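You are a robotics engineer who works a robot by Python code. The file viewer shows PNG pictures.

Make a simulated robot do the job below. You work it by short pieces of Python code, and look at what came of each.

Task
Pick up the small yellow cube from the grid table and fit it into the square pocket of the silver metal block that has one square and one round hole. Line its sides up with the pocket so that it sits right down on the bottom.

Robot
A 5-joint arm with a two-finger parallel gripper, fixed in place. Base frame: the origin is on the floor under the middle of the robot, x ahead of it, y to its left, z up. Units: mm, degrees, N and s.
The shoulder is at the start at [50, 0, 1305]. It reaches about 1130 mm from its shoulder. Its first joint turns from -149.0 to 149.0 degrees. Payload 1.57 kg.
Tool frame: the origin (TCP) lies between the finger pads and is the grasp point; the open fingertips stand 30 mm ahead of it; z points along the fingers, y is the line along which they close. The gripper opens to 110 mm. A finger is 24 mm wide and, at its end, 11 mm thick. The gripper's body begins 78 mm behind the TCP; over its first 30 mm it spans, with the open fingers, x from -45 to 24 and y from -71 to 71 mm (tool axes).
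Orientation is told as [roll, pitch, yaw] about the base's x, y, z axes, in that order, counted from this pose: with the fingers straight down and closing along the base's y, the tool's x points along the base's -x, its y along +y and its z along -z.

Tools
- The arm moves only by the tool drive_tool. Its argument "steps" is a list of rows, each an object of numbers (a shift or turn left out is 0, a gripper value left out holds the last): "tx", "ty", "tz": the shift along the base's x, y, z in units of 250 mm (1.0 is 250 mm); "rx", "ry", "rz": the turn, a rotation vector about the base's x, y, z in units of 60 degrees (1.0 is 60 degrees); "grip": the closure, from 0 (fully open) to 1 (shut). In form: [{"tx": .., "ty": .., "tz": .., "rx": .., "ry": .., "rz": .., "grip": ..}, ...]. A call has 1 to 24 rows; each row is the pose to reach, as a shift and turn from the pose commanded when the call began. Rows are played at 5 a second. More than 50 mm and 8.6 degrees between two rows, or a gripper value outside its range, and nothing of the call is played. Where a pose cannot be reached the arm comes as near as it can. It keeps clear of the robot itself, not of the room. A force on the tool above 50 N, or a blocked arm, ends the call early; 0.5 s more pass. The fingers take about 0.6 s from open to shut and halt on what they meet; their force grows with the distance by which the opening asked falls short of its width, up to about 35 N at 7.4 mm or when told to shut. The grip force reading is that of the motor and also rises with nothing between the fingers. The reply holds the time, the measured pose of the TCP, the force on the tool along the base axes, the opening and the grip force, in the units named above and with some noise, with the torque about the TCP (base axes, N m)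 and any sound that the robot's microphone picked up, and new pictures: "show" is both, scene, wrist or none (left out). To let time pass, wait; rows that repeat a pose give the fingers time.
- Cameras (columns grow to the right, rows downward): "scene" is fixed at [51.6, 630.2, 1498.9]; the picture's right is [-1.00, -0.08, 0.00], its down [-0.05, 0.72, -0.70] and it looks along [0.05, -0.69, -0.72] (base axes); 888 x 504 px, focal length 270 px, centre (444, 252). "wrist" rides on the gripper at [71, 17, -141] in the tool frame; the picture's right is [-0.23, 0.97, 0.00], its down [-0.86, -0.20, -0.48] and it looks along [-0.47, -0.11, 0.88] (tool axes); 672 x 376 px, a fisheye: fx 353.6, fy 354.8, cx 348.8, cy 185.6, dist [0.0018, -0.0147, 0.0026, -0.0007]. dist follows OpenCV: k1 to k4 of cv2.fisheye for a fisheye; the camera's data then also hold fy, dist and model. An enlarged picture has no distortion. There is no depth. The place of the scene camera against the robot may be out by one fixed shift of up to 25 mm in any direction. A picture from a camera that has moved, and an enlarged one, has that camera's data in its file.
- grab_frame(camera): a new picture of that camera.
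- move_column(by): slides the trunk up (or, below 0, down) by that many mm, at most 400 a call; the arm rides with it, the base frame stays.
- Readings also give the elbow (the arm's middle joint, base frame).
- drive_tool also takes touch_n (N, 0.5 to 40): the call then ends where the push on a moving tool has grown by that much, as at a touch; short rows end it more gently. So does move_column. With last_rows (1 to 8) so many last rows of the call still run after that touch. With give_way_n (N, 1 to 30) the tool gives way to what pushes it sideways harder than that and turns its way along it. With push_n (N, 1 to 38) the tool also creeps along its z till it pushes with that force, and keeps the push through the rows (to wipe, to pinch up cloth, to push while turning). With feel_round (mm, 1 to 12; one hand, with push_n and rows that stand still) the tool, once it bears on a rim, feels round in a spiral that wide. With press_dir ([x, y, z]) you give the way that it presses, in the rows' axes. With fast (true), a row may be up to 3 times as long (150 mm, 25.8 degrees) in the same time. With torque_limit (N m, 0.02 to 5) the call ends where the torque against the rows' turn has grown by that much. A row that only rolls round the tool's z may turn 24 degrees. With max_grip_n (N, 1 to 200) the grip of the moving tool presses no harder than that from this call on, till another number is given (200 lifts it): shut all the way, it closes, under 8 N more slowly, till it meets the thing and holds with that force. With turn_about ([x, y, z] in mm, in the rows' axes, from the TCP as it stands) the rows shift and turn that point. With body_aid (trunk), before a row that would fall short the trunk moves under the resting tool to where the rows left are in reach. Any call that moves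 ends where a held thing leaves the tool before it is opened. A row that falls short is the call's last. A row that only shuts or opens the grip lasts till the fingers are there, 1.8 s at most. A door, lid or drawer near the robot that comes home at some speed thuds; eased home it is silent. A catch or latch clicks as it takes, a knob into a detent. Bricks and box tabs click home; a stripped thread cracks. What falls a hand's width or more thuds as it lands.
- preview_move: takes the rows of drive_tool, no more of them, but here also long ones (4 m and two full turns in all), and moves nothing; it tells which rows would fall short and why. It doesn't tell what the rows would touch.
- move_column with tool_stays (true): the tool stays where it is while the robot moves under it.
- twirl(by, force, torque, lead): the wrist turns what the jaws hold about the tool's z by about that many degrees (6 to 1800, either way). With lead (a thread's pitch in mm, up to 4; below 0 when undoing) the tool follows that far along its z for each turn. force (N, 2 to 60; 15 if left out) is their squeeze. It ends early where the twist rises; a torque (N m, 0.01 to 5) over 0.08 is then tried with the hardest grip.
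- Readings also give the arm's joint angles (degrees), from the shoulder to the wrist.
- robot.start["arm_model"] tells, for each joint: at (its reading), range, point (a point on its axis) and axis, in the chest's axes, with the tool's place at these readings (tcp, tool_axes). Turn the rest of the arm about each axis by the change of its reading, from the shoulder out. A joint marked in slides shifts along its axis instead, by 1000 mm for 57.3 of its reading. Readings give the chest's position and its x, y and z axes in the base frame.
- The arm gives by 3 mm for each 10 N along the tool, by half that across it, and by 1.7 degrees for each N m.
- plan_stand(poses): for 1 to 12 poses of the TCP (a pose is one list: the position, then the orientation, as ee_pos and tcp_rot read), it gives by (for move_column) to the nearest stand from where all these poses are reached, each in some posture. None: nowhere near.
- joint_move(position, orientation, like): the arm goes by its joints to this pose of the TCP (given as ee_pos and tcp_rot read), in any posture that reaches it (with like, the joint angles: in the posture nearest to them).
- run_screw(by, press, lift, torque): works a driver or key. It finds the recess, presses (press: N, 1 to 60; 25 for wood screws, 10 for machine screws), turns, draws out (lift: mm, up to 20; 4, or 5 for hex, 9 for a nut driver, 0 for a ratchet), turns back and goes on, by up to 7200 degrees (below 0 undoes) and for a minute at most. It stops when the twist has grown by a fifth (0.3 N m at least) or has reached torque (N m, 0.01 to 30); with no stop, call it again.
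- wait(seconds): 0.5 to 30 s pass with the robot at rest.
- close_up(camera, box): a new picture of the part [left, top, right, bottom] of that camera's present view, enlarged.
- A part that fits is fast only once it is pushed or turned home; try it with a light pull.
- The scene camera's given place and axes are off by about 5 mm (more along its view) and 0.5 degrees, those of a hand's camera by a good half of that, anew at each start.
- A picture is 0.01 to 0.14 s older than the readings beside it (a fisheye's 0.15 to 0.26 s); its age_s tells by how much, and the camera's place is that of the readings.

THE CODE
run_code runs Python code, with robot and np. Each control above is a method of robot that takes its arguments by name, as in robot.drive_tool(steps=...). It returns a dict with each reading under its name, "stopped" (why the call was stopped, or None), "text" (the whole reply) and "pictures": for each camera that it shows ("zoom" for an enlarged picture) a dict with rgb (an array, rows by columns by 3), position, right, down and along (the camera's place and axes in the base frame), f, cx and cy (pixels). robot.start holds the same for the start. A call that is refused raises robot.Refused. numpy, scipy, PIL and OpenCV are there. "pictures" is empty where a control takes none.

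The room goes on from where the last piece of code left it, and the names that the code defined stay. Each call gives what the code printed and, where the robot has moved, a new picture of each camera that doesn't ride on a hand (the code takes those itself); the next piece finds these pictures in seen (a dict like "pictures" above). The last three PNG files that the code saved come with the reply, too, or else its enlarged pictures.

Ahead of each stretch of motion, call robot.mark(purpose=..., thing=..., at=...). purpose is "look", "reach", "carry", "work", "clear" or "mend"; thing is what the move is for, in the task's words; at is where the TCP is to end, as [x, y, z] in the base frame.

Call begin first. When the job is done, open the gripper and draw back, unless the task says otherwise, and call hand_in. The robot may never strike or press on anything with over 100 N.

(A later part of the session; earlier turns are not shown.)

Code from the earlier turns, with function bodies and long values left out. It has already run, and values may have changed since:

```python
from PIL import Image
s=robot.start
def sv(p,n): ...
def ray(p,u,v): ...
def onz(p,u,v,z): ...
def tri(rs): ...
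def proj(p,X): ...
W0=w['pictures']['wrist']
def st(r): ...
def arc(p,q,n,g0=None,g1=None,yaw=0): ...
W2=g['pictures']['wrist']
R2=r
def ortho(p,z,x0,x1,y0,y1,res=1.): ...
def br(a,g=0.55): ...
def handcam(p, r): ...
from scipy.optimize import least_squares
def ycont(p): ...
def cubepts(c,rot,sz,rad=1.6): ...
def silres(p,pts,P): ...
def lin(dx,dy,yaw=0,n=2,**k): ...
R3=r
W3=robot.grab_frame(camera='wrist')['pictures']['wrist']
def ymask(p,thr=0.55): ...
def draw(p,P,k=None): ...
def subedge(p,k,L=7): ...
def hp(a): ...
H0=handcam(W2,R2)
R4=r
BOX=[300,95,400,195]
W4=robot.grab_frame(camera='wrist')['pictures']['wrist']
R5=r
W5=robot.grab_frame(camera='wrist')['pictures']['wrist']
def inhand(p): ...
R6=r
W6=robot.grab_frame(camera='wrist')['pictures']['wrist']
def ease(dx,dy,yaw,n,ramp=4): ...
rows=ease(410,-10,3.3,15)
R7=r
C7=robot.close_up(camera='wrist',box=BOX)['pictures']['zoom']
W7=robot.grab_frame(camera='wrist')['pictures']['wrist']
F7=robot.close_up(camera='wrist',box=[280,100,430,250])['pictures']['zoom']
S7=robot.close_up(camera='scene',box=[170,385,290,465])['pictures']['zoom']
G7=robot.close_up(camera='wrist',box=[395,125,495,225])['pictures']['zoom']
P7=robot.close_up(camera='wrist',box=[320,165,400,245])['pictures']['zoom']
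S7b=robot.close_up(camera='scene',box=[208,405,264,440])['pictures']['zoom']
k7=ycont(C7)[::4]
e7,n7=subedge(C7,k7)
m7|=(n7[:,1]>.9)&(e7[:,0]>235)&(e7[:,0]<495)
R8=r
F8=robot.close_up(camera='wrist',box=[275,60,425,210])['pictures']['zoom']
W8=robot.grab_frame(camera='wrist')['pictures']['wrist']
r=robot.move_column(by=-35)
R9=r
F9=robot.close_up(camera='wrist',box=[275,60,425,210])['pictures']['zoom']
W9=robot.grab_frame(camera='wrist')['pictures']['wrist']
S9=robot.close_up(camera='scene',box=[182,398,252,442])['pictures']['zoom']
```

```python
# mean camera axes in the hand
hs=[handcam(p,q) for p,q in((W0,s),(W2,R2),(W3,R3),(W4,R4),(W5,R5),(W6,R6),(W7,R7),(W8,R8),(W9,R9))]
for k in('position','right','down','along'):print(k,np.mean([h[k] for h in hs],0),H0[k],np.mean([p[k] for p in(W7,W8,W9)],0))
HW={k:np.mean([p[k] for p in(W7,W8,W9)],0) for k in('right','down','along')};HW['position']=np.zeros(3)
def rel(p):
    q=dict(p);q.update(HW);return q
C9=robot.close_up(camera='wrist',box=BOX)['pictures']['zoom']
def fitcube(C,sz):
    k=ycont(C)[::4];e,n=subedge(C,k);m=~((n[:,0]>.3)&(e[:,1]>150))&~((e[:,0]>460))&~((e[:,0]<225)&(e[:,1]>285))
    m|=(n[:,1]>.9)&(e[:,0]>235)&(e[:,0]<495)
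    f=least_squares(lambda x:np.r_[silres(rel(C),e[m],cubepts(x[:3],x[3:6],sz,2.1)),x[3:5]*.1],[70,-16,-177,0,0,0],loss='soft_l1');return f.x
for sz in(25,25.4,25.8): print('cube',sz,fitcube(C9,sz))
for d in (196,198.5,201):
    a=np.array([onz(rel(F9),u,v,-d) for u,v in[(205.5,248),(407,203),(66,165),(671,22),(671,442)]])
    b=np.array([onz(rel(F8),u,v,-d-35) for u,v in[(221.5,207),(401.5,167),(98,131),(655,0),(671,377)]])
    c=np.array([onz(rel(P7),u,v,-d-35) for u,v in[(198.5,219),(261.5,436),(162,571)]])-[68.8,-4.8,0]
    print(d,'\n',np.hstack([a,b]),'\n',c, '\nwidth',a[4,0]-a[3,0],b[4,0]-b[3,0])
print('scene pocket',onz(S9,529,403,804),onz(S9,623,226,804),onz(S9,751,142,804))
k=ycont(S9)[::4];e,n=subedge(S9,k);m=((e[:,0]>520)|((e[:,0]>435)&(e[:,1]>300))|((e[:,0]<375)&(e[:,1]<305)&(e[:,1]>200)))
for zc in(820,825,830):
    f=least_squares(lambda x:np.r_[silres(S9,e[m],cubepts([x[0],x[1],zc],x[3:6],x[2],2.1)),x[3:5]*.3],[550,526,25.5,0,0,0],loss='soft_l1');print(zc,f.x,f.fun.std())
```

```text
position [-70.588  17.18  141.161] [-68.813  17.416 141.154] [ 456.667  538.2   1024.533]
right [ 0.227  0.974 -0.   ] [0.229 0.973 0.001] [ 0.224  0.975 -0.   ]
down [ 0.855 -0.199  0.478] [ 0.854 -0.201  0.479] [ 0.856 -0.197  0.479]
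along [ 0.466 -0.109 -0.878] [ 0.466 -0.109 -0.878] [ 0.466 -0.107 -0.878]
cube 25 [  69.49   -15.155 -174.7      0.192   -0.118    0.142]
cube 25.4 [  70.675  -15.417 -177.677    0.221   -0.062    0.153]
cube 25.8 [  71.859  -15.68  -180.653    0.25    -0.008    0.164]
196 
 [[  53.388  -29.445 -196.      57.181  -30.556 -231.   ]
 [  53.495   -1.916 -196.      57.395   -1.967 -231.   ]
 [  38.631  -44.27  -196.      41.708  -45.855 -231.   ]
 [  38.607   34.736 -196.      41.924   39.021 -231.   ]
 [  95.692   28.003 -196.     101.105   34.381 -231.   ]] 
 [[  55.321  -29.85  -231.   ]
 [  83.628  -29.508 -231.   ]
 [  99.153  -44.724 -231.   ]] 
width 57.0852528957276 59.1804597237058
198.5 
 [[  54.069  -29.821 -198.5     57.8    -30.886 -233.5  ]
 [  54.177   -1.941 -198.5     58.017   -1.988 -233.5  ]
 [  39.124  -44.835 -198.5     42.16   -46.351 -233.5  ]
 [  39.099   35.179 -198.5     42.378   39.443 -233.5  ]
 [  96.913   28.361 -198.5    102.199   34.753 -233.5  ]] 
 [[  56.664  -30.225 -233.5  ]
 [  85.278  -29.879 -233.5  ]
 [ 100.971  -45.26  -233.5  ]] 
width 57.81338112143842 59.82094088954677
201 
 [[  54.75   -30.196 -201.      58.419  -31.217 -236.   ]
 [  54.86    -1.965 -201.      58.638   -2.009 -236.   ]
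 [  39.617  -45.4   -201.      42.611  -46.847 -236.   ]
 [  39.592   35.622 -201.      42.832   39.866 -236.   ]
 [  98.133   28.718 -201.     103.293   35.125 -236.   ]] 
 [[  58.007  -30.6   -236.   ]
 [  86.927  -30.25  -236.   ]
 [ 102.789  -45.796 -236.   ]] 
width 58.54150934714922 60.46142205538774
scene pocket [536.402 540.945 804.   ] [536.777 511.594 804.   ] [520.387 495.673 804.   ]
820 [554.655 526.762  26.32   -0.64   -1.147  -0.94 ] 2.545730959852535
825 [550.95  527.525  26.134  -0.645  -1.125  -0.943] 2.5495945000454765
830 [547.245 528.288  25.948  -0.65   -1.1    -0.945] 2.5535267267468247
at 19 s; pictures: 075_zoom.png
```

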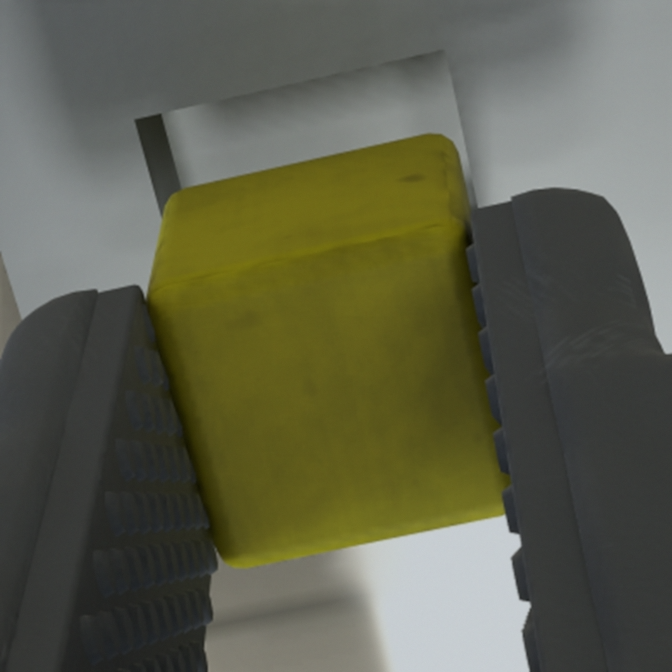

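```python
F9=robot.close_up(camera='wrist',box=[275,60,425,210])['pictures']['zoom']
S9=robot.close_up(camera='scene',box=[182,398,252,442])['pictures']['zoom']
G9=robot.close_up(camera='wrist',box=[270,20,520,230])['pictures']['zoom']
sv(F9,'a.png');sv(S9,'b.png');sv(G9,'c.png')
print(F9['position'],[onz(rel(C9),u,v,-198.5) for u,v in[(135,120),(443,50)]])
```

```text
[ 480.3  536.8 1001. ] [array([  54.081,  -29.825, -198.5  ]), array([  54.084,   -2.205, -198.5  ])]
at 19 s; pictures: a.png, b.png, c.png
```

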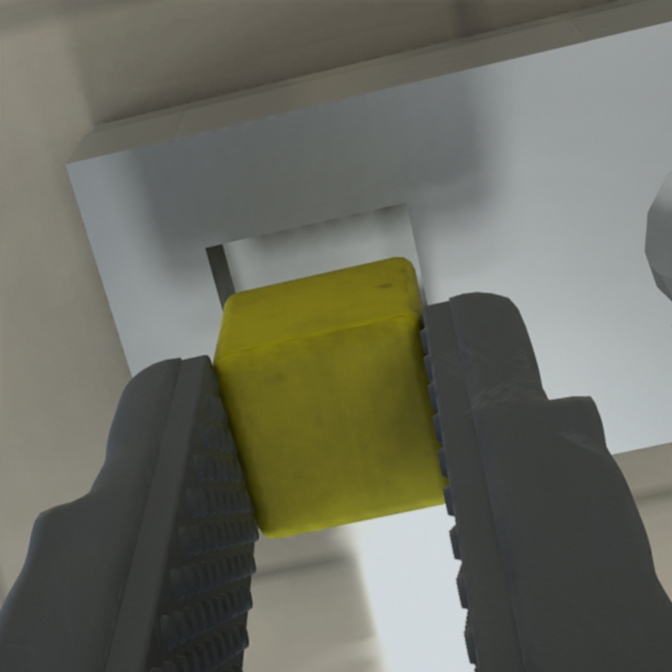

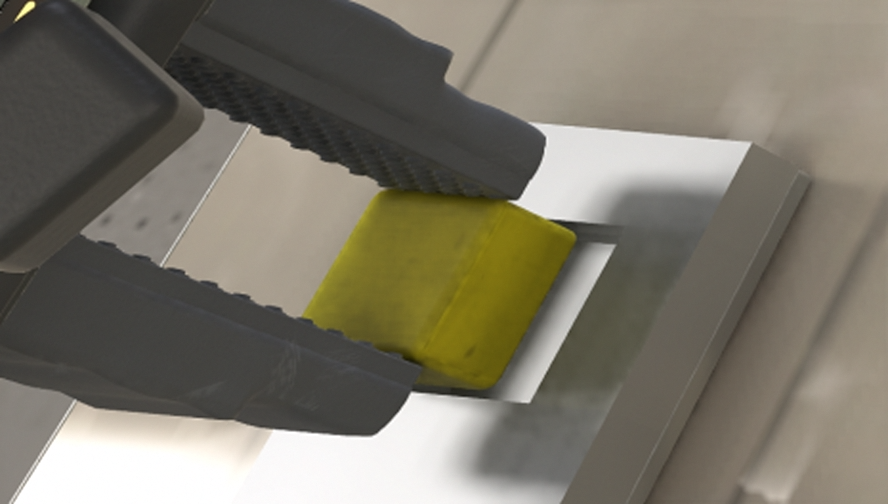

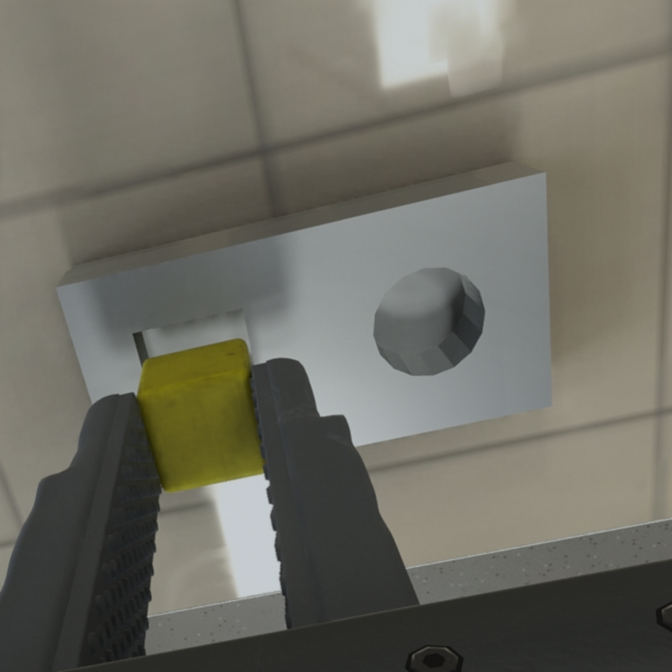

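```python
print(F9['age_s'],S9['age_s'])
r=robot.wait(seconds=0.5);st(r)
F10=robot.close_up(camera='wrist',box=[275,60,425,210])['pictures']['zoom']
S10=robot.close_up(camera='scene',box=[182,398,252,442])['pictures']['zoom']
G10=robot.close_up(camera='wrist',box=[270,20,520,230])['pictures']['zoom']
sv(F10,'a.png');sv(S10,'b.png');sv(G10,'c.png')
print(np.array([onz(rel(G9),u,v,-198.5) for u,v in[(55,287),(546,172),(552,406)]]))
print(np.array([onz(rel(G7),u,v,-233.5) for u,v in[(513,128),(541,554)]]+[onz(rel(P7),162,571,-233.5)]))
```

```text
0.21 0.068
{'stopped': None, 'time_s': 19.3, 'ee_pos': [551.5, 519.7, 861.8], 'tcp_rot': [0.0, 0.0, 0.1], 'contact_force': [-0.2, 0.0, -0.3], 'wrist_torque': [0.01, 0.02, 0.0], 'grip_width': 24.9, 'grip_force': 17.1, 'joint angles': [-46.1, 0.0, 0.0, 11.6, 0.0, -90.0, 45.9], 'chest position': [-0.5, 0.1, 1099.6]}
[[  38.853  -44.975 -198.5  ]
 [  39.06    70.943 -198.5  ]
 [  96.891   70.895 -198.5  ]]
[[ 109.082   69.177 -233.5  ]
 [ 168.932   69.669 -233.5  ]
 [ 169.771  -50.06  -233.5  ]]
at 19 s; pictures: scene, a.png, b.png, c.png
```

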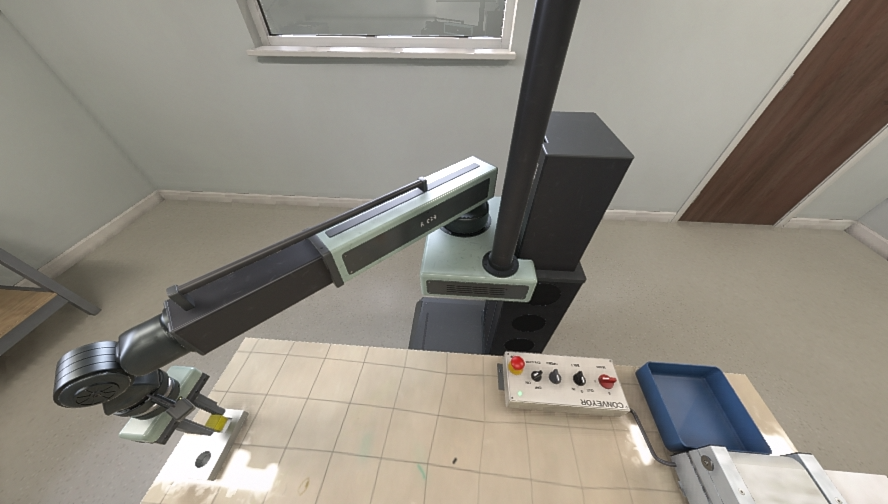

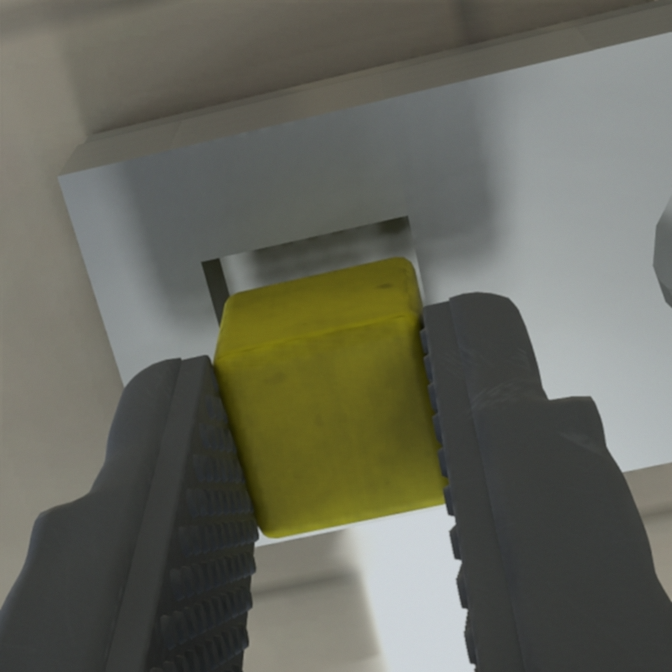

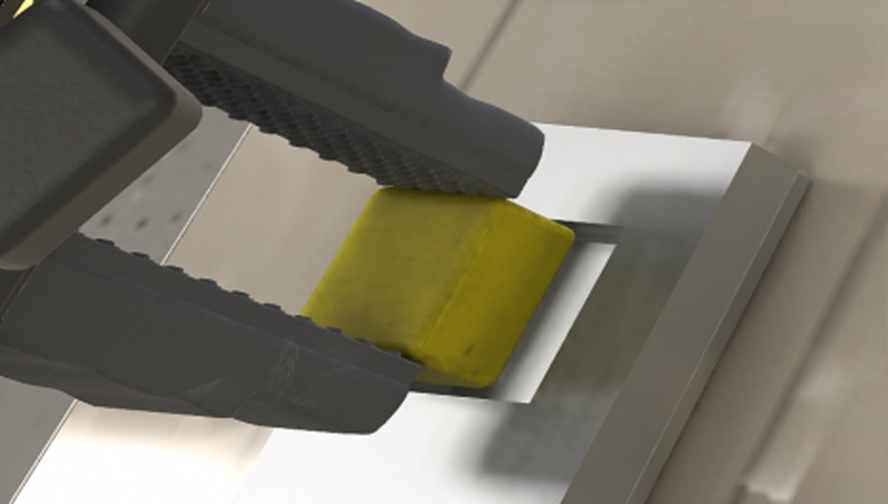

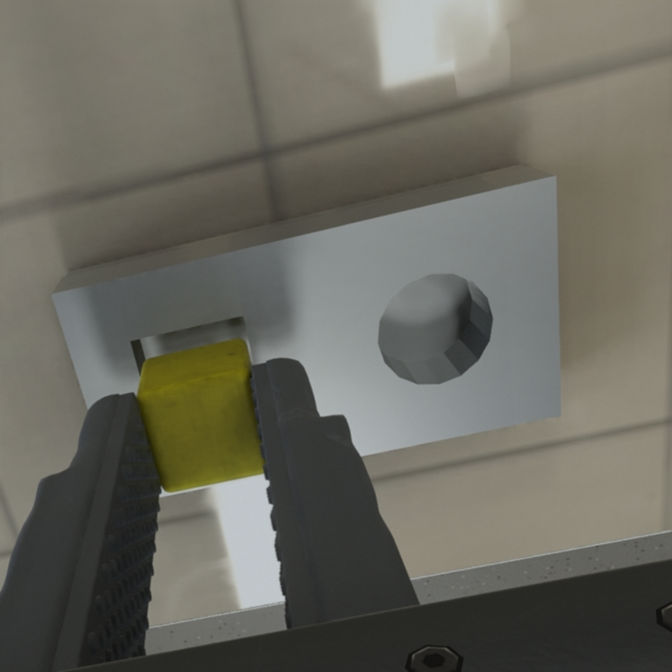

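```python
print(np.array([onz(rel(G10),u,v,-198.5) for u,v in[(51,293),(556,176),(561,416)]]))
print(np.array([onz(rel(F10),u,v,-198.5) for u,v in[(201,262),(408.5,215.5),(58,176.5),(258,546)]]))
k=ycont(S10)[::4];e,n=subedge(S10,k);m=((e[:,0]>520)|((e[:,0]>475)&(e[:,1]>300))|((e[:,0]<372)&(e[:,1]<305)&(e[:,1]>200)))
for zc in(822,825,828):
    f=least_squares(lambda x:np.r_[silres(S10,e[m],cubepts([x[0],x[1],zc],x[3:6],x[2],2.1)),x[3:5]*3],[550,526,25.5,0,0,0],loss='soft_l1');print(zc,f.x,f.fun.std())
```

```text
[[  40.012  -46.36  -198.5  ]
 [  40.427   73.124 -198.5  ]
 [ 100.251   73.11  -198.5  ]]
[[  55.814  -30.931 -198.5  ]
 [  55.878   -2.083 -198.5  ]
 [  40.335  -46.334 -198.5  ]
 [ 100.025  -34.171 -198.5  ]]
822 [553.618 526.858  26.229   0.103  -0.019  -0.293] 0.11941423519588414
825 [551.393 527.317  26.118   0.101  -0.018  -0.294] 0.11716002736576872
828 [549.168 527.776  26.007   0.098  -0.017  -0.296] 0.11500750625810906
at 19 s; pictures: none, as the robot has not moved
```

```python
robot.mark(purpose='carry',thing='small yellow cube',at=[550.3,518.7,833])
r=robot.drive_tool(steps=lin(-0.4,-1.1,0,1));st(r)
S11=robot.close_up(camera='scene',box=[182,398,252,442])['pictures']['zoom']
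k=ycont(S11)[::4];e,n=subedge(S11,k);m=((e[:,0]>522)|((e[:,0]>478)&(e[:,1]>300))|((e[:,0]<372)&(e[:,1]<295)&(e[:,1]>200)))
f=least_squares(lambda x:np.r_[silres(S11,e[m],cubepts([x[0],x[1],825],x[3:6],x[2],2.1)),x[3:5]*3],[550,526,25.5,0,0,0],loss='soft_l1');print(f.x,f.fun.std())
if np.abs(f.x[:2]-[551.05,526.22]).max()<1.0:
    r=robot.move_column(by=-28.5,touch_n=2);st(r);print(r['text'])
    r=robot.wait(seconds=0.5);print(r['text'])
F12=robot.close_up(camera='wrist',box=[275,60,425,210])['pictures']['zoom']
S12=robot.close_up(camera='scene',box=[182,398,252,442])['pictures']['zoom']
sv(F12,'a.png');sv(S12,'b.png')
```

```text
{'stopped': None, 'time_s': 19.7, 'ee_pos': [549.2, 518.4, 860.9], 'tcp_rot': [0.0, 0.0, 0.1], 'contact_force': [0.1, -0.1, -0.2], 'wrist_torque': [0.02, -0.01, 0.02], 'grip_width': 24.9, 'grip_force': 16.9, 'joint angles': [-46.1, 0.0, 0.0, 11.5, 0.0, -90.0, 45.9], 'chest position': [-0.5, 0.1, 1099.5]}
[550.688 526.145  26.111   0.231  -0.015  -0.252] 0.17436544232467072
{'stopped': 'the force on the tool changed by as much as was asked; the commanded pose is now the measured one', 'time_s': 22.0, 'ee_pos': [549.5, 518.3, 837.2], 'tcp_rot': [0.0, 0.0, 0.1], 'contact_force': [-0.4, 0.1, -0.6], 'wrist_torque': [0.02, 0.0, 0.0], 'grip_width': 24.9, 'grip_force': 17.0, 'joint angles': [-46.0, 0.0, 0.0, 11.5, 0.0, -90.0, 45.9], 'chest position': [0.1, -0.1, 1075.1]}
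time_s: 22.0
ee_pos: [549.5, 518.3, 837.2]
tcp_rot: [0.0, 0.0, 0.1]
contact_force: [-0.4, 0.1, -0.6]
wrist_torque: [0.02, 0.0, 0.0]
grip_width: 24.9
grip_force: 17.0
joint angles: [-46.0, 0.0, 0.0, 11.5, 0.0, -90.0, 45.9]
elbow: [483.4, 449.3, 1075.0]
trunk travel left (down, up): [-570.0, 400.0]
chest position: [0.1, -0.1, 1075.1]
chest axes: [[1.0, 0.0, 0.0], [0.0, 1.0, -0.0001], [0.0, 0.0001, 1.0]]
stopped: the force on the tool changed by as much as was asked; the commanded pose is now the measured one
time_s: 22.5
ee_pos: [549.5, 518.4, 837.3]
tcp_rot: [0.0, 0.0, 0.1]
contact_force: [0.7, 0.0, -0.4]
mean force: [0.01, -0.08, -0.31]
wrist_torque: [-0.02, 0.04, -0.01]
grip_width: 24.9
grip_force: 17.2
joint angles: [-46.0, 0.0, 0.0, 11.5, 0.0, -90.0, 45.9]
elbow: [483.4, 449.3, 1075.0]
trunk travel left (down, up): [-570.0, 400.0]
chest position: [0.1, -0.1, 1075.2]
chest axes: [[1.0, 0.0, 0.0], [0.0, 1.0, -0.0001], [0.0, 0.0001, 1.0]]
at 22 s; pictures: scene, a.png, b.png
```

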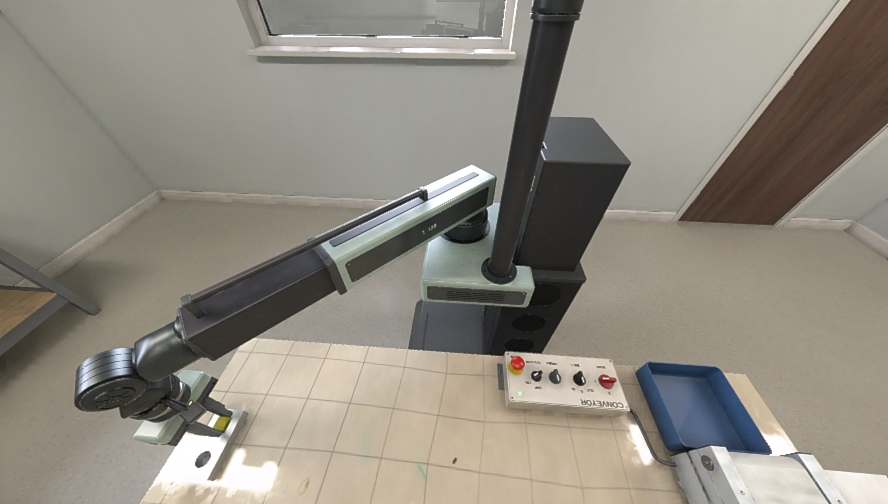

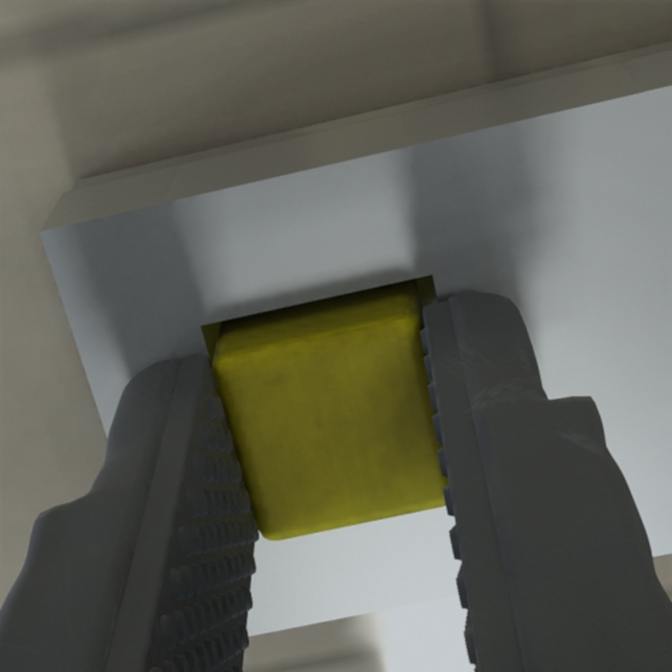

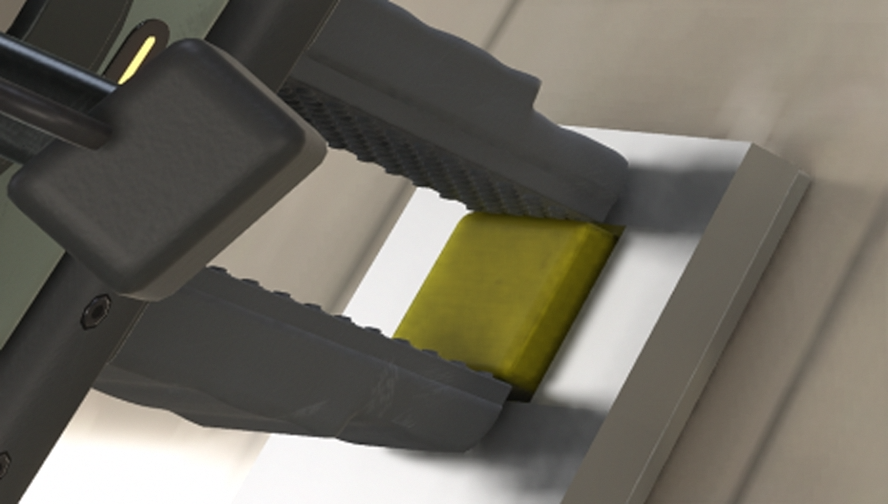

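```python
a=onz(rel(P7),261.5,436,-233.5);o,d=ray(rel(P7),262,350);print('pocket depth',-(d*a[0]/d[0])[2]-233.5)
a=onz(rel(G7),513,128,-233.5);o,d=ray(rel(G7),448,61);print('block height',-(d*a[0]/d[0])[2]-233.5);o,d=ray(rel(G7),462,74);print('plate',-(d*a[0]/d[0])[2]-233.5)
a=np.array([onz(rel(F12),u,v,-174.6) for u,v in[(200.5,326),(432,274.5),(39,232),(248,635)]]);print(a,a[3,0]-a[2,0])
k=ycont(S12)[::4];e,n=subedge(S12,k);m=((e[:,0]<455)&(e[:,1]<325)&(e[:,1]>228))
f=least_squares(lambda x:silres(S12,e[m],cubepts([550.9,526.15,x[0]],[0,0,-.25],26.11,2.1)),[800]);print('scene centre z',f.x,f.fun.std())
```

```text
pocket depth 18.035340583135252
block height 23.245005764629184
plate 18.351621529988847
[[  56.843  -29.395 -174.6  ]
 [  56.821   -0.509 -174.6  ]
 [  41.253  -44.988 -174.6  ]
 [ 101.018  -34.786 -174.6  ]] 59.76546907049935
scene centre z [799.894] 0.08652906257056309
at 22 s; pictures: none, as the robot has not moved
```

```python
robot.mark(purpose='work',thing='small yellow cube',at=[549.5,518.4,835])
r=robot.move_column(by=-2.2);print(r['text'])
S13=robot.close_up(camera='scene',box=[182,398,252,442])['pictures']['zoom'];sv(S13,'a.png')
k=ycont(S13)[::4];e,n=subedge(S13,k);m=((e[:,0]<460)&(e[:,1]<325)&(e[:,1]>232))
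f=least_squares(lambda x:silres(S13,e[m],cubepts([550.9,526.15,x[0]],[0,0,-.25],26.11,2.1)),[800]);print('scene centre z',f.x,f.fun.std())
```

```text
time_s: 23.2
ee_pos: [549.2, 518.8, 835.9]
tcp_rot: [0.1, -0.1, 0.1]
contact_force: [1.2, 1.0, 15.4]
wrist_torque: [0.06, -0.04, -0.02]
grip_width: 25.0
grip_force: 17.4
joint angles: [-46.0, 0.0, 0.0, 11.5, 0.0, -89.9, 45.9]
elbow: [482.0, 447.5, 1072.2]
trunk travel left (down, up): [-568.0, 402.0]
chest position: [-0.5, -1.4, 1073.2]
chest axes: [[1.0, 0.0, 0.0007], [0.0, 1.0, 0.0006], [-0.0007, -0.0006, 1.0]]
scene centre z [799.483] 0.0648113602415728
at 23 s; pictures: scene, a.png
```

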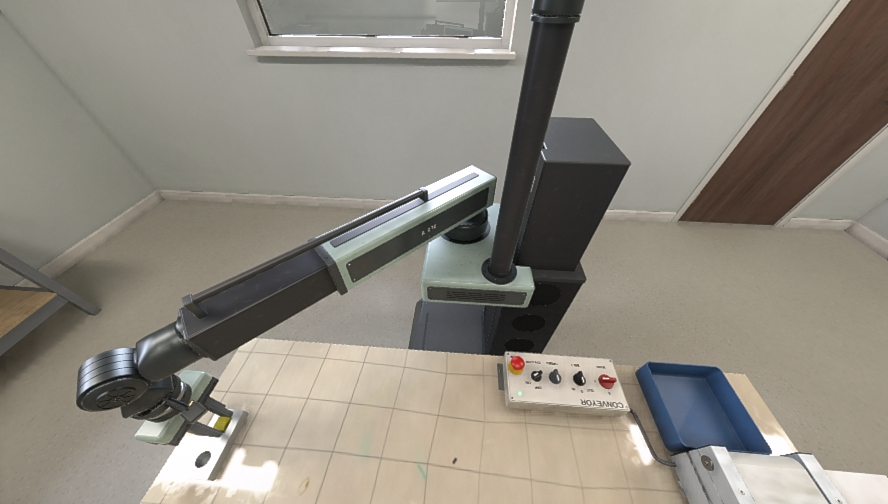

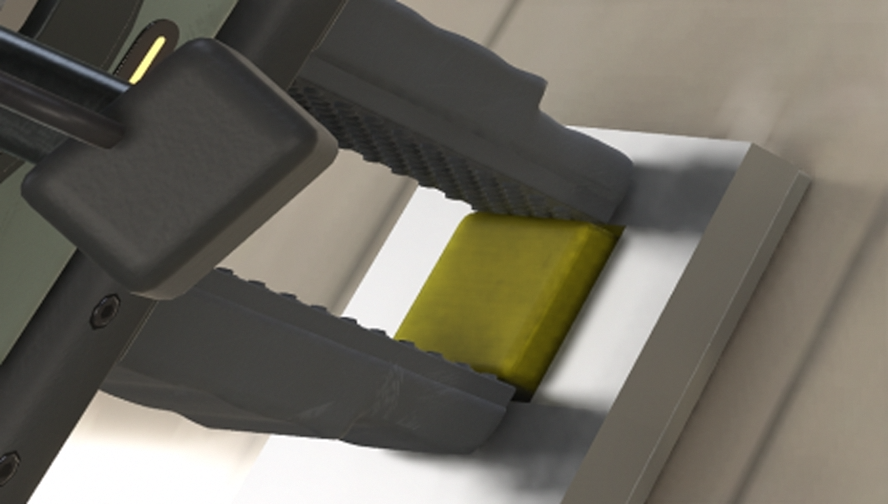

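```python
robot.mark(purpose='clear',thing='small yellow cube',at=[549.5,518.4,955])
r=robot.drive_tool(steps=[dict(grip=0.45)]);st(r)
r=robot.move_column(by=120);st(r)
S14=robot.close_up(camera='scene',box=[182,398,252,442])['pictures']['zoom'];sv(S14,'a.png')
F14=robot.close_up(camera='wrist',box=[290,30,410,150])['pictures']['zoom'];sv(F14,'b.png')
S15=robot.close_up(camera='scene',box=[160,395,290,495])['pictures']['zoom'];sv(S15,'c.png')
k=ycont(S14)[::4];e,n=subedge(S14,k);m=((e[:,0]<460)&(e[:,1]<325)&(e[:,1]>232))
f=least_squares(lambda x:silres(S14,e[m],cubepts([550.9,526.15,x[0]],[0,0,-.25],26.11,2.1)),[800]);print('scene centre z',f.x,f.fun.std())
```

```text
{'stopped': None, 'time_s': 24.3, 'ee_pos': [550.5, 518.7, 836.2], 'tcp_rot': [0.1, -0.1, 0.1], 'contact_force': [-0.2, 1.3, 0.8], 'wrist_torque': [0.03, 0.03, -0.01], 'grip_width': 61.0, 'grip_force': 0.1, 'joint angles': [-46.0, 0.0, 0.0, 11.4, 0.0, -89.9, 45.9], 'chest position': [0.3, -0.3, 1072.4]}
{'stopped': None, 'time_s': 26.2, 'ee_pos': [550.5, 518.2, 953.9], 'tcp_rot': [0.1, -0.1, 0.1], 'contact_force': [0.1, 0.2, -0.4], 'wrist_torque': [0.02, -0.03, 0.02], 'grip_width': 61.0, 'grip_force': 0.0, 'joint angles': [-46.0, 0.0, 0.0, 11.5, 0.0, -89.9, 45.9], 'chest position': [0.3, -0.9, 1192.4]}
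scene centre z [799.642] 0.06131738386115005
at 26 s; pictures: scene, a.png, b.png, c.png
```

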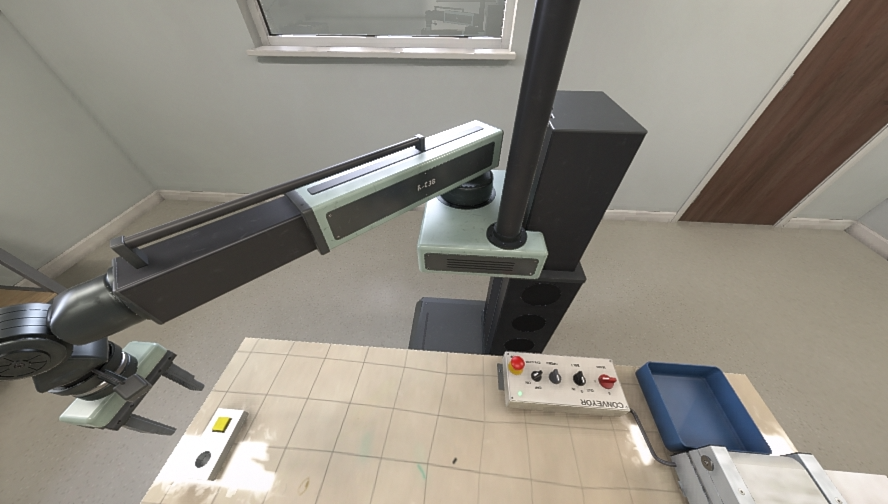

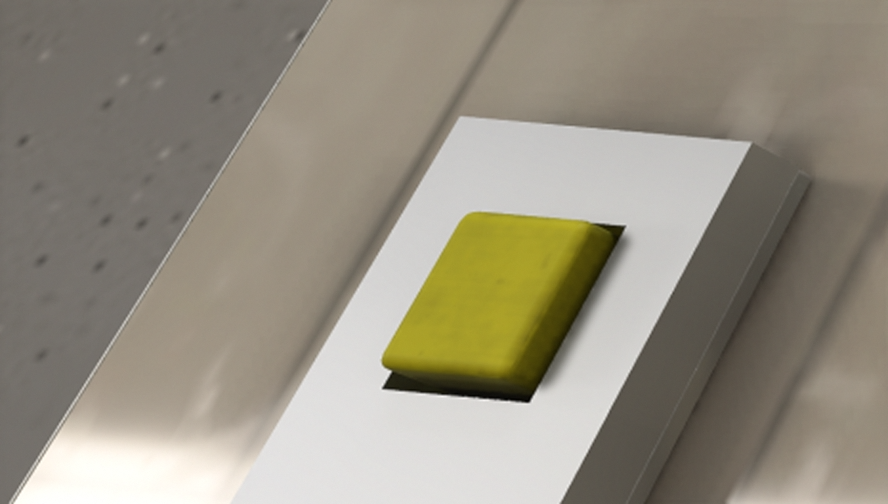

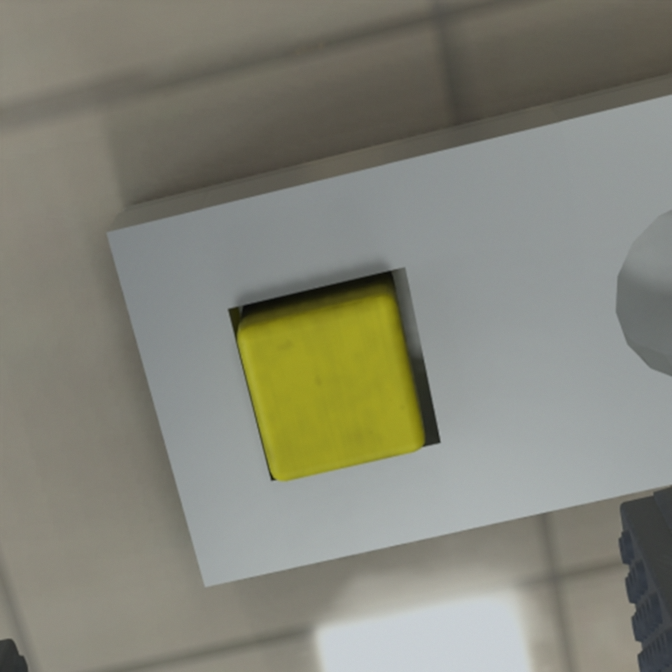

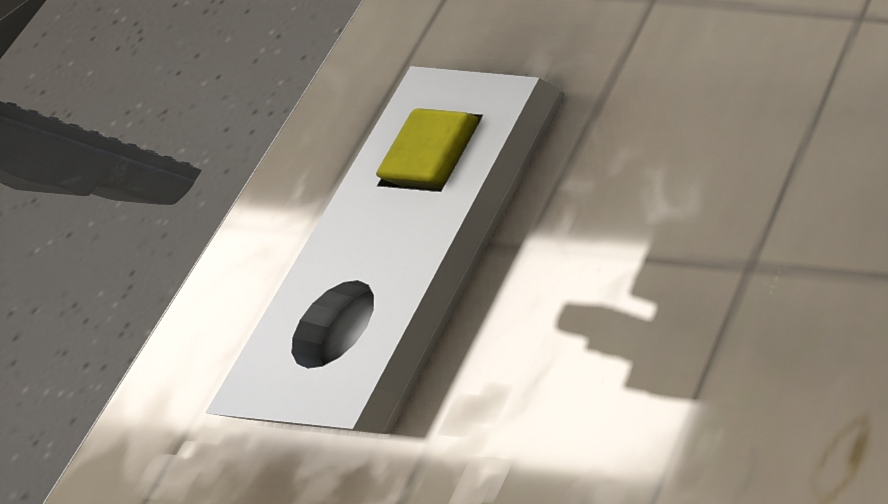

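Request:
hand_in()

```text
Handed in.
```

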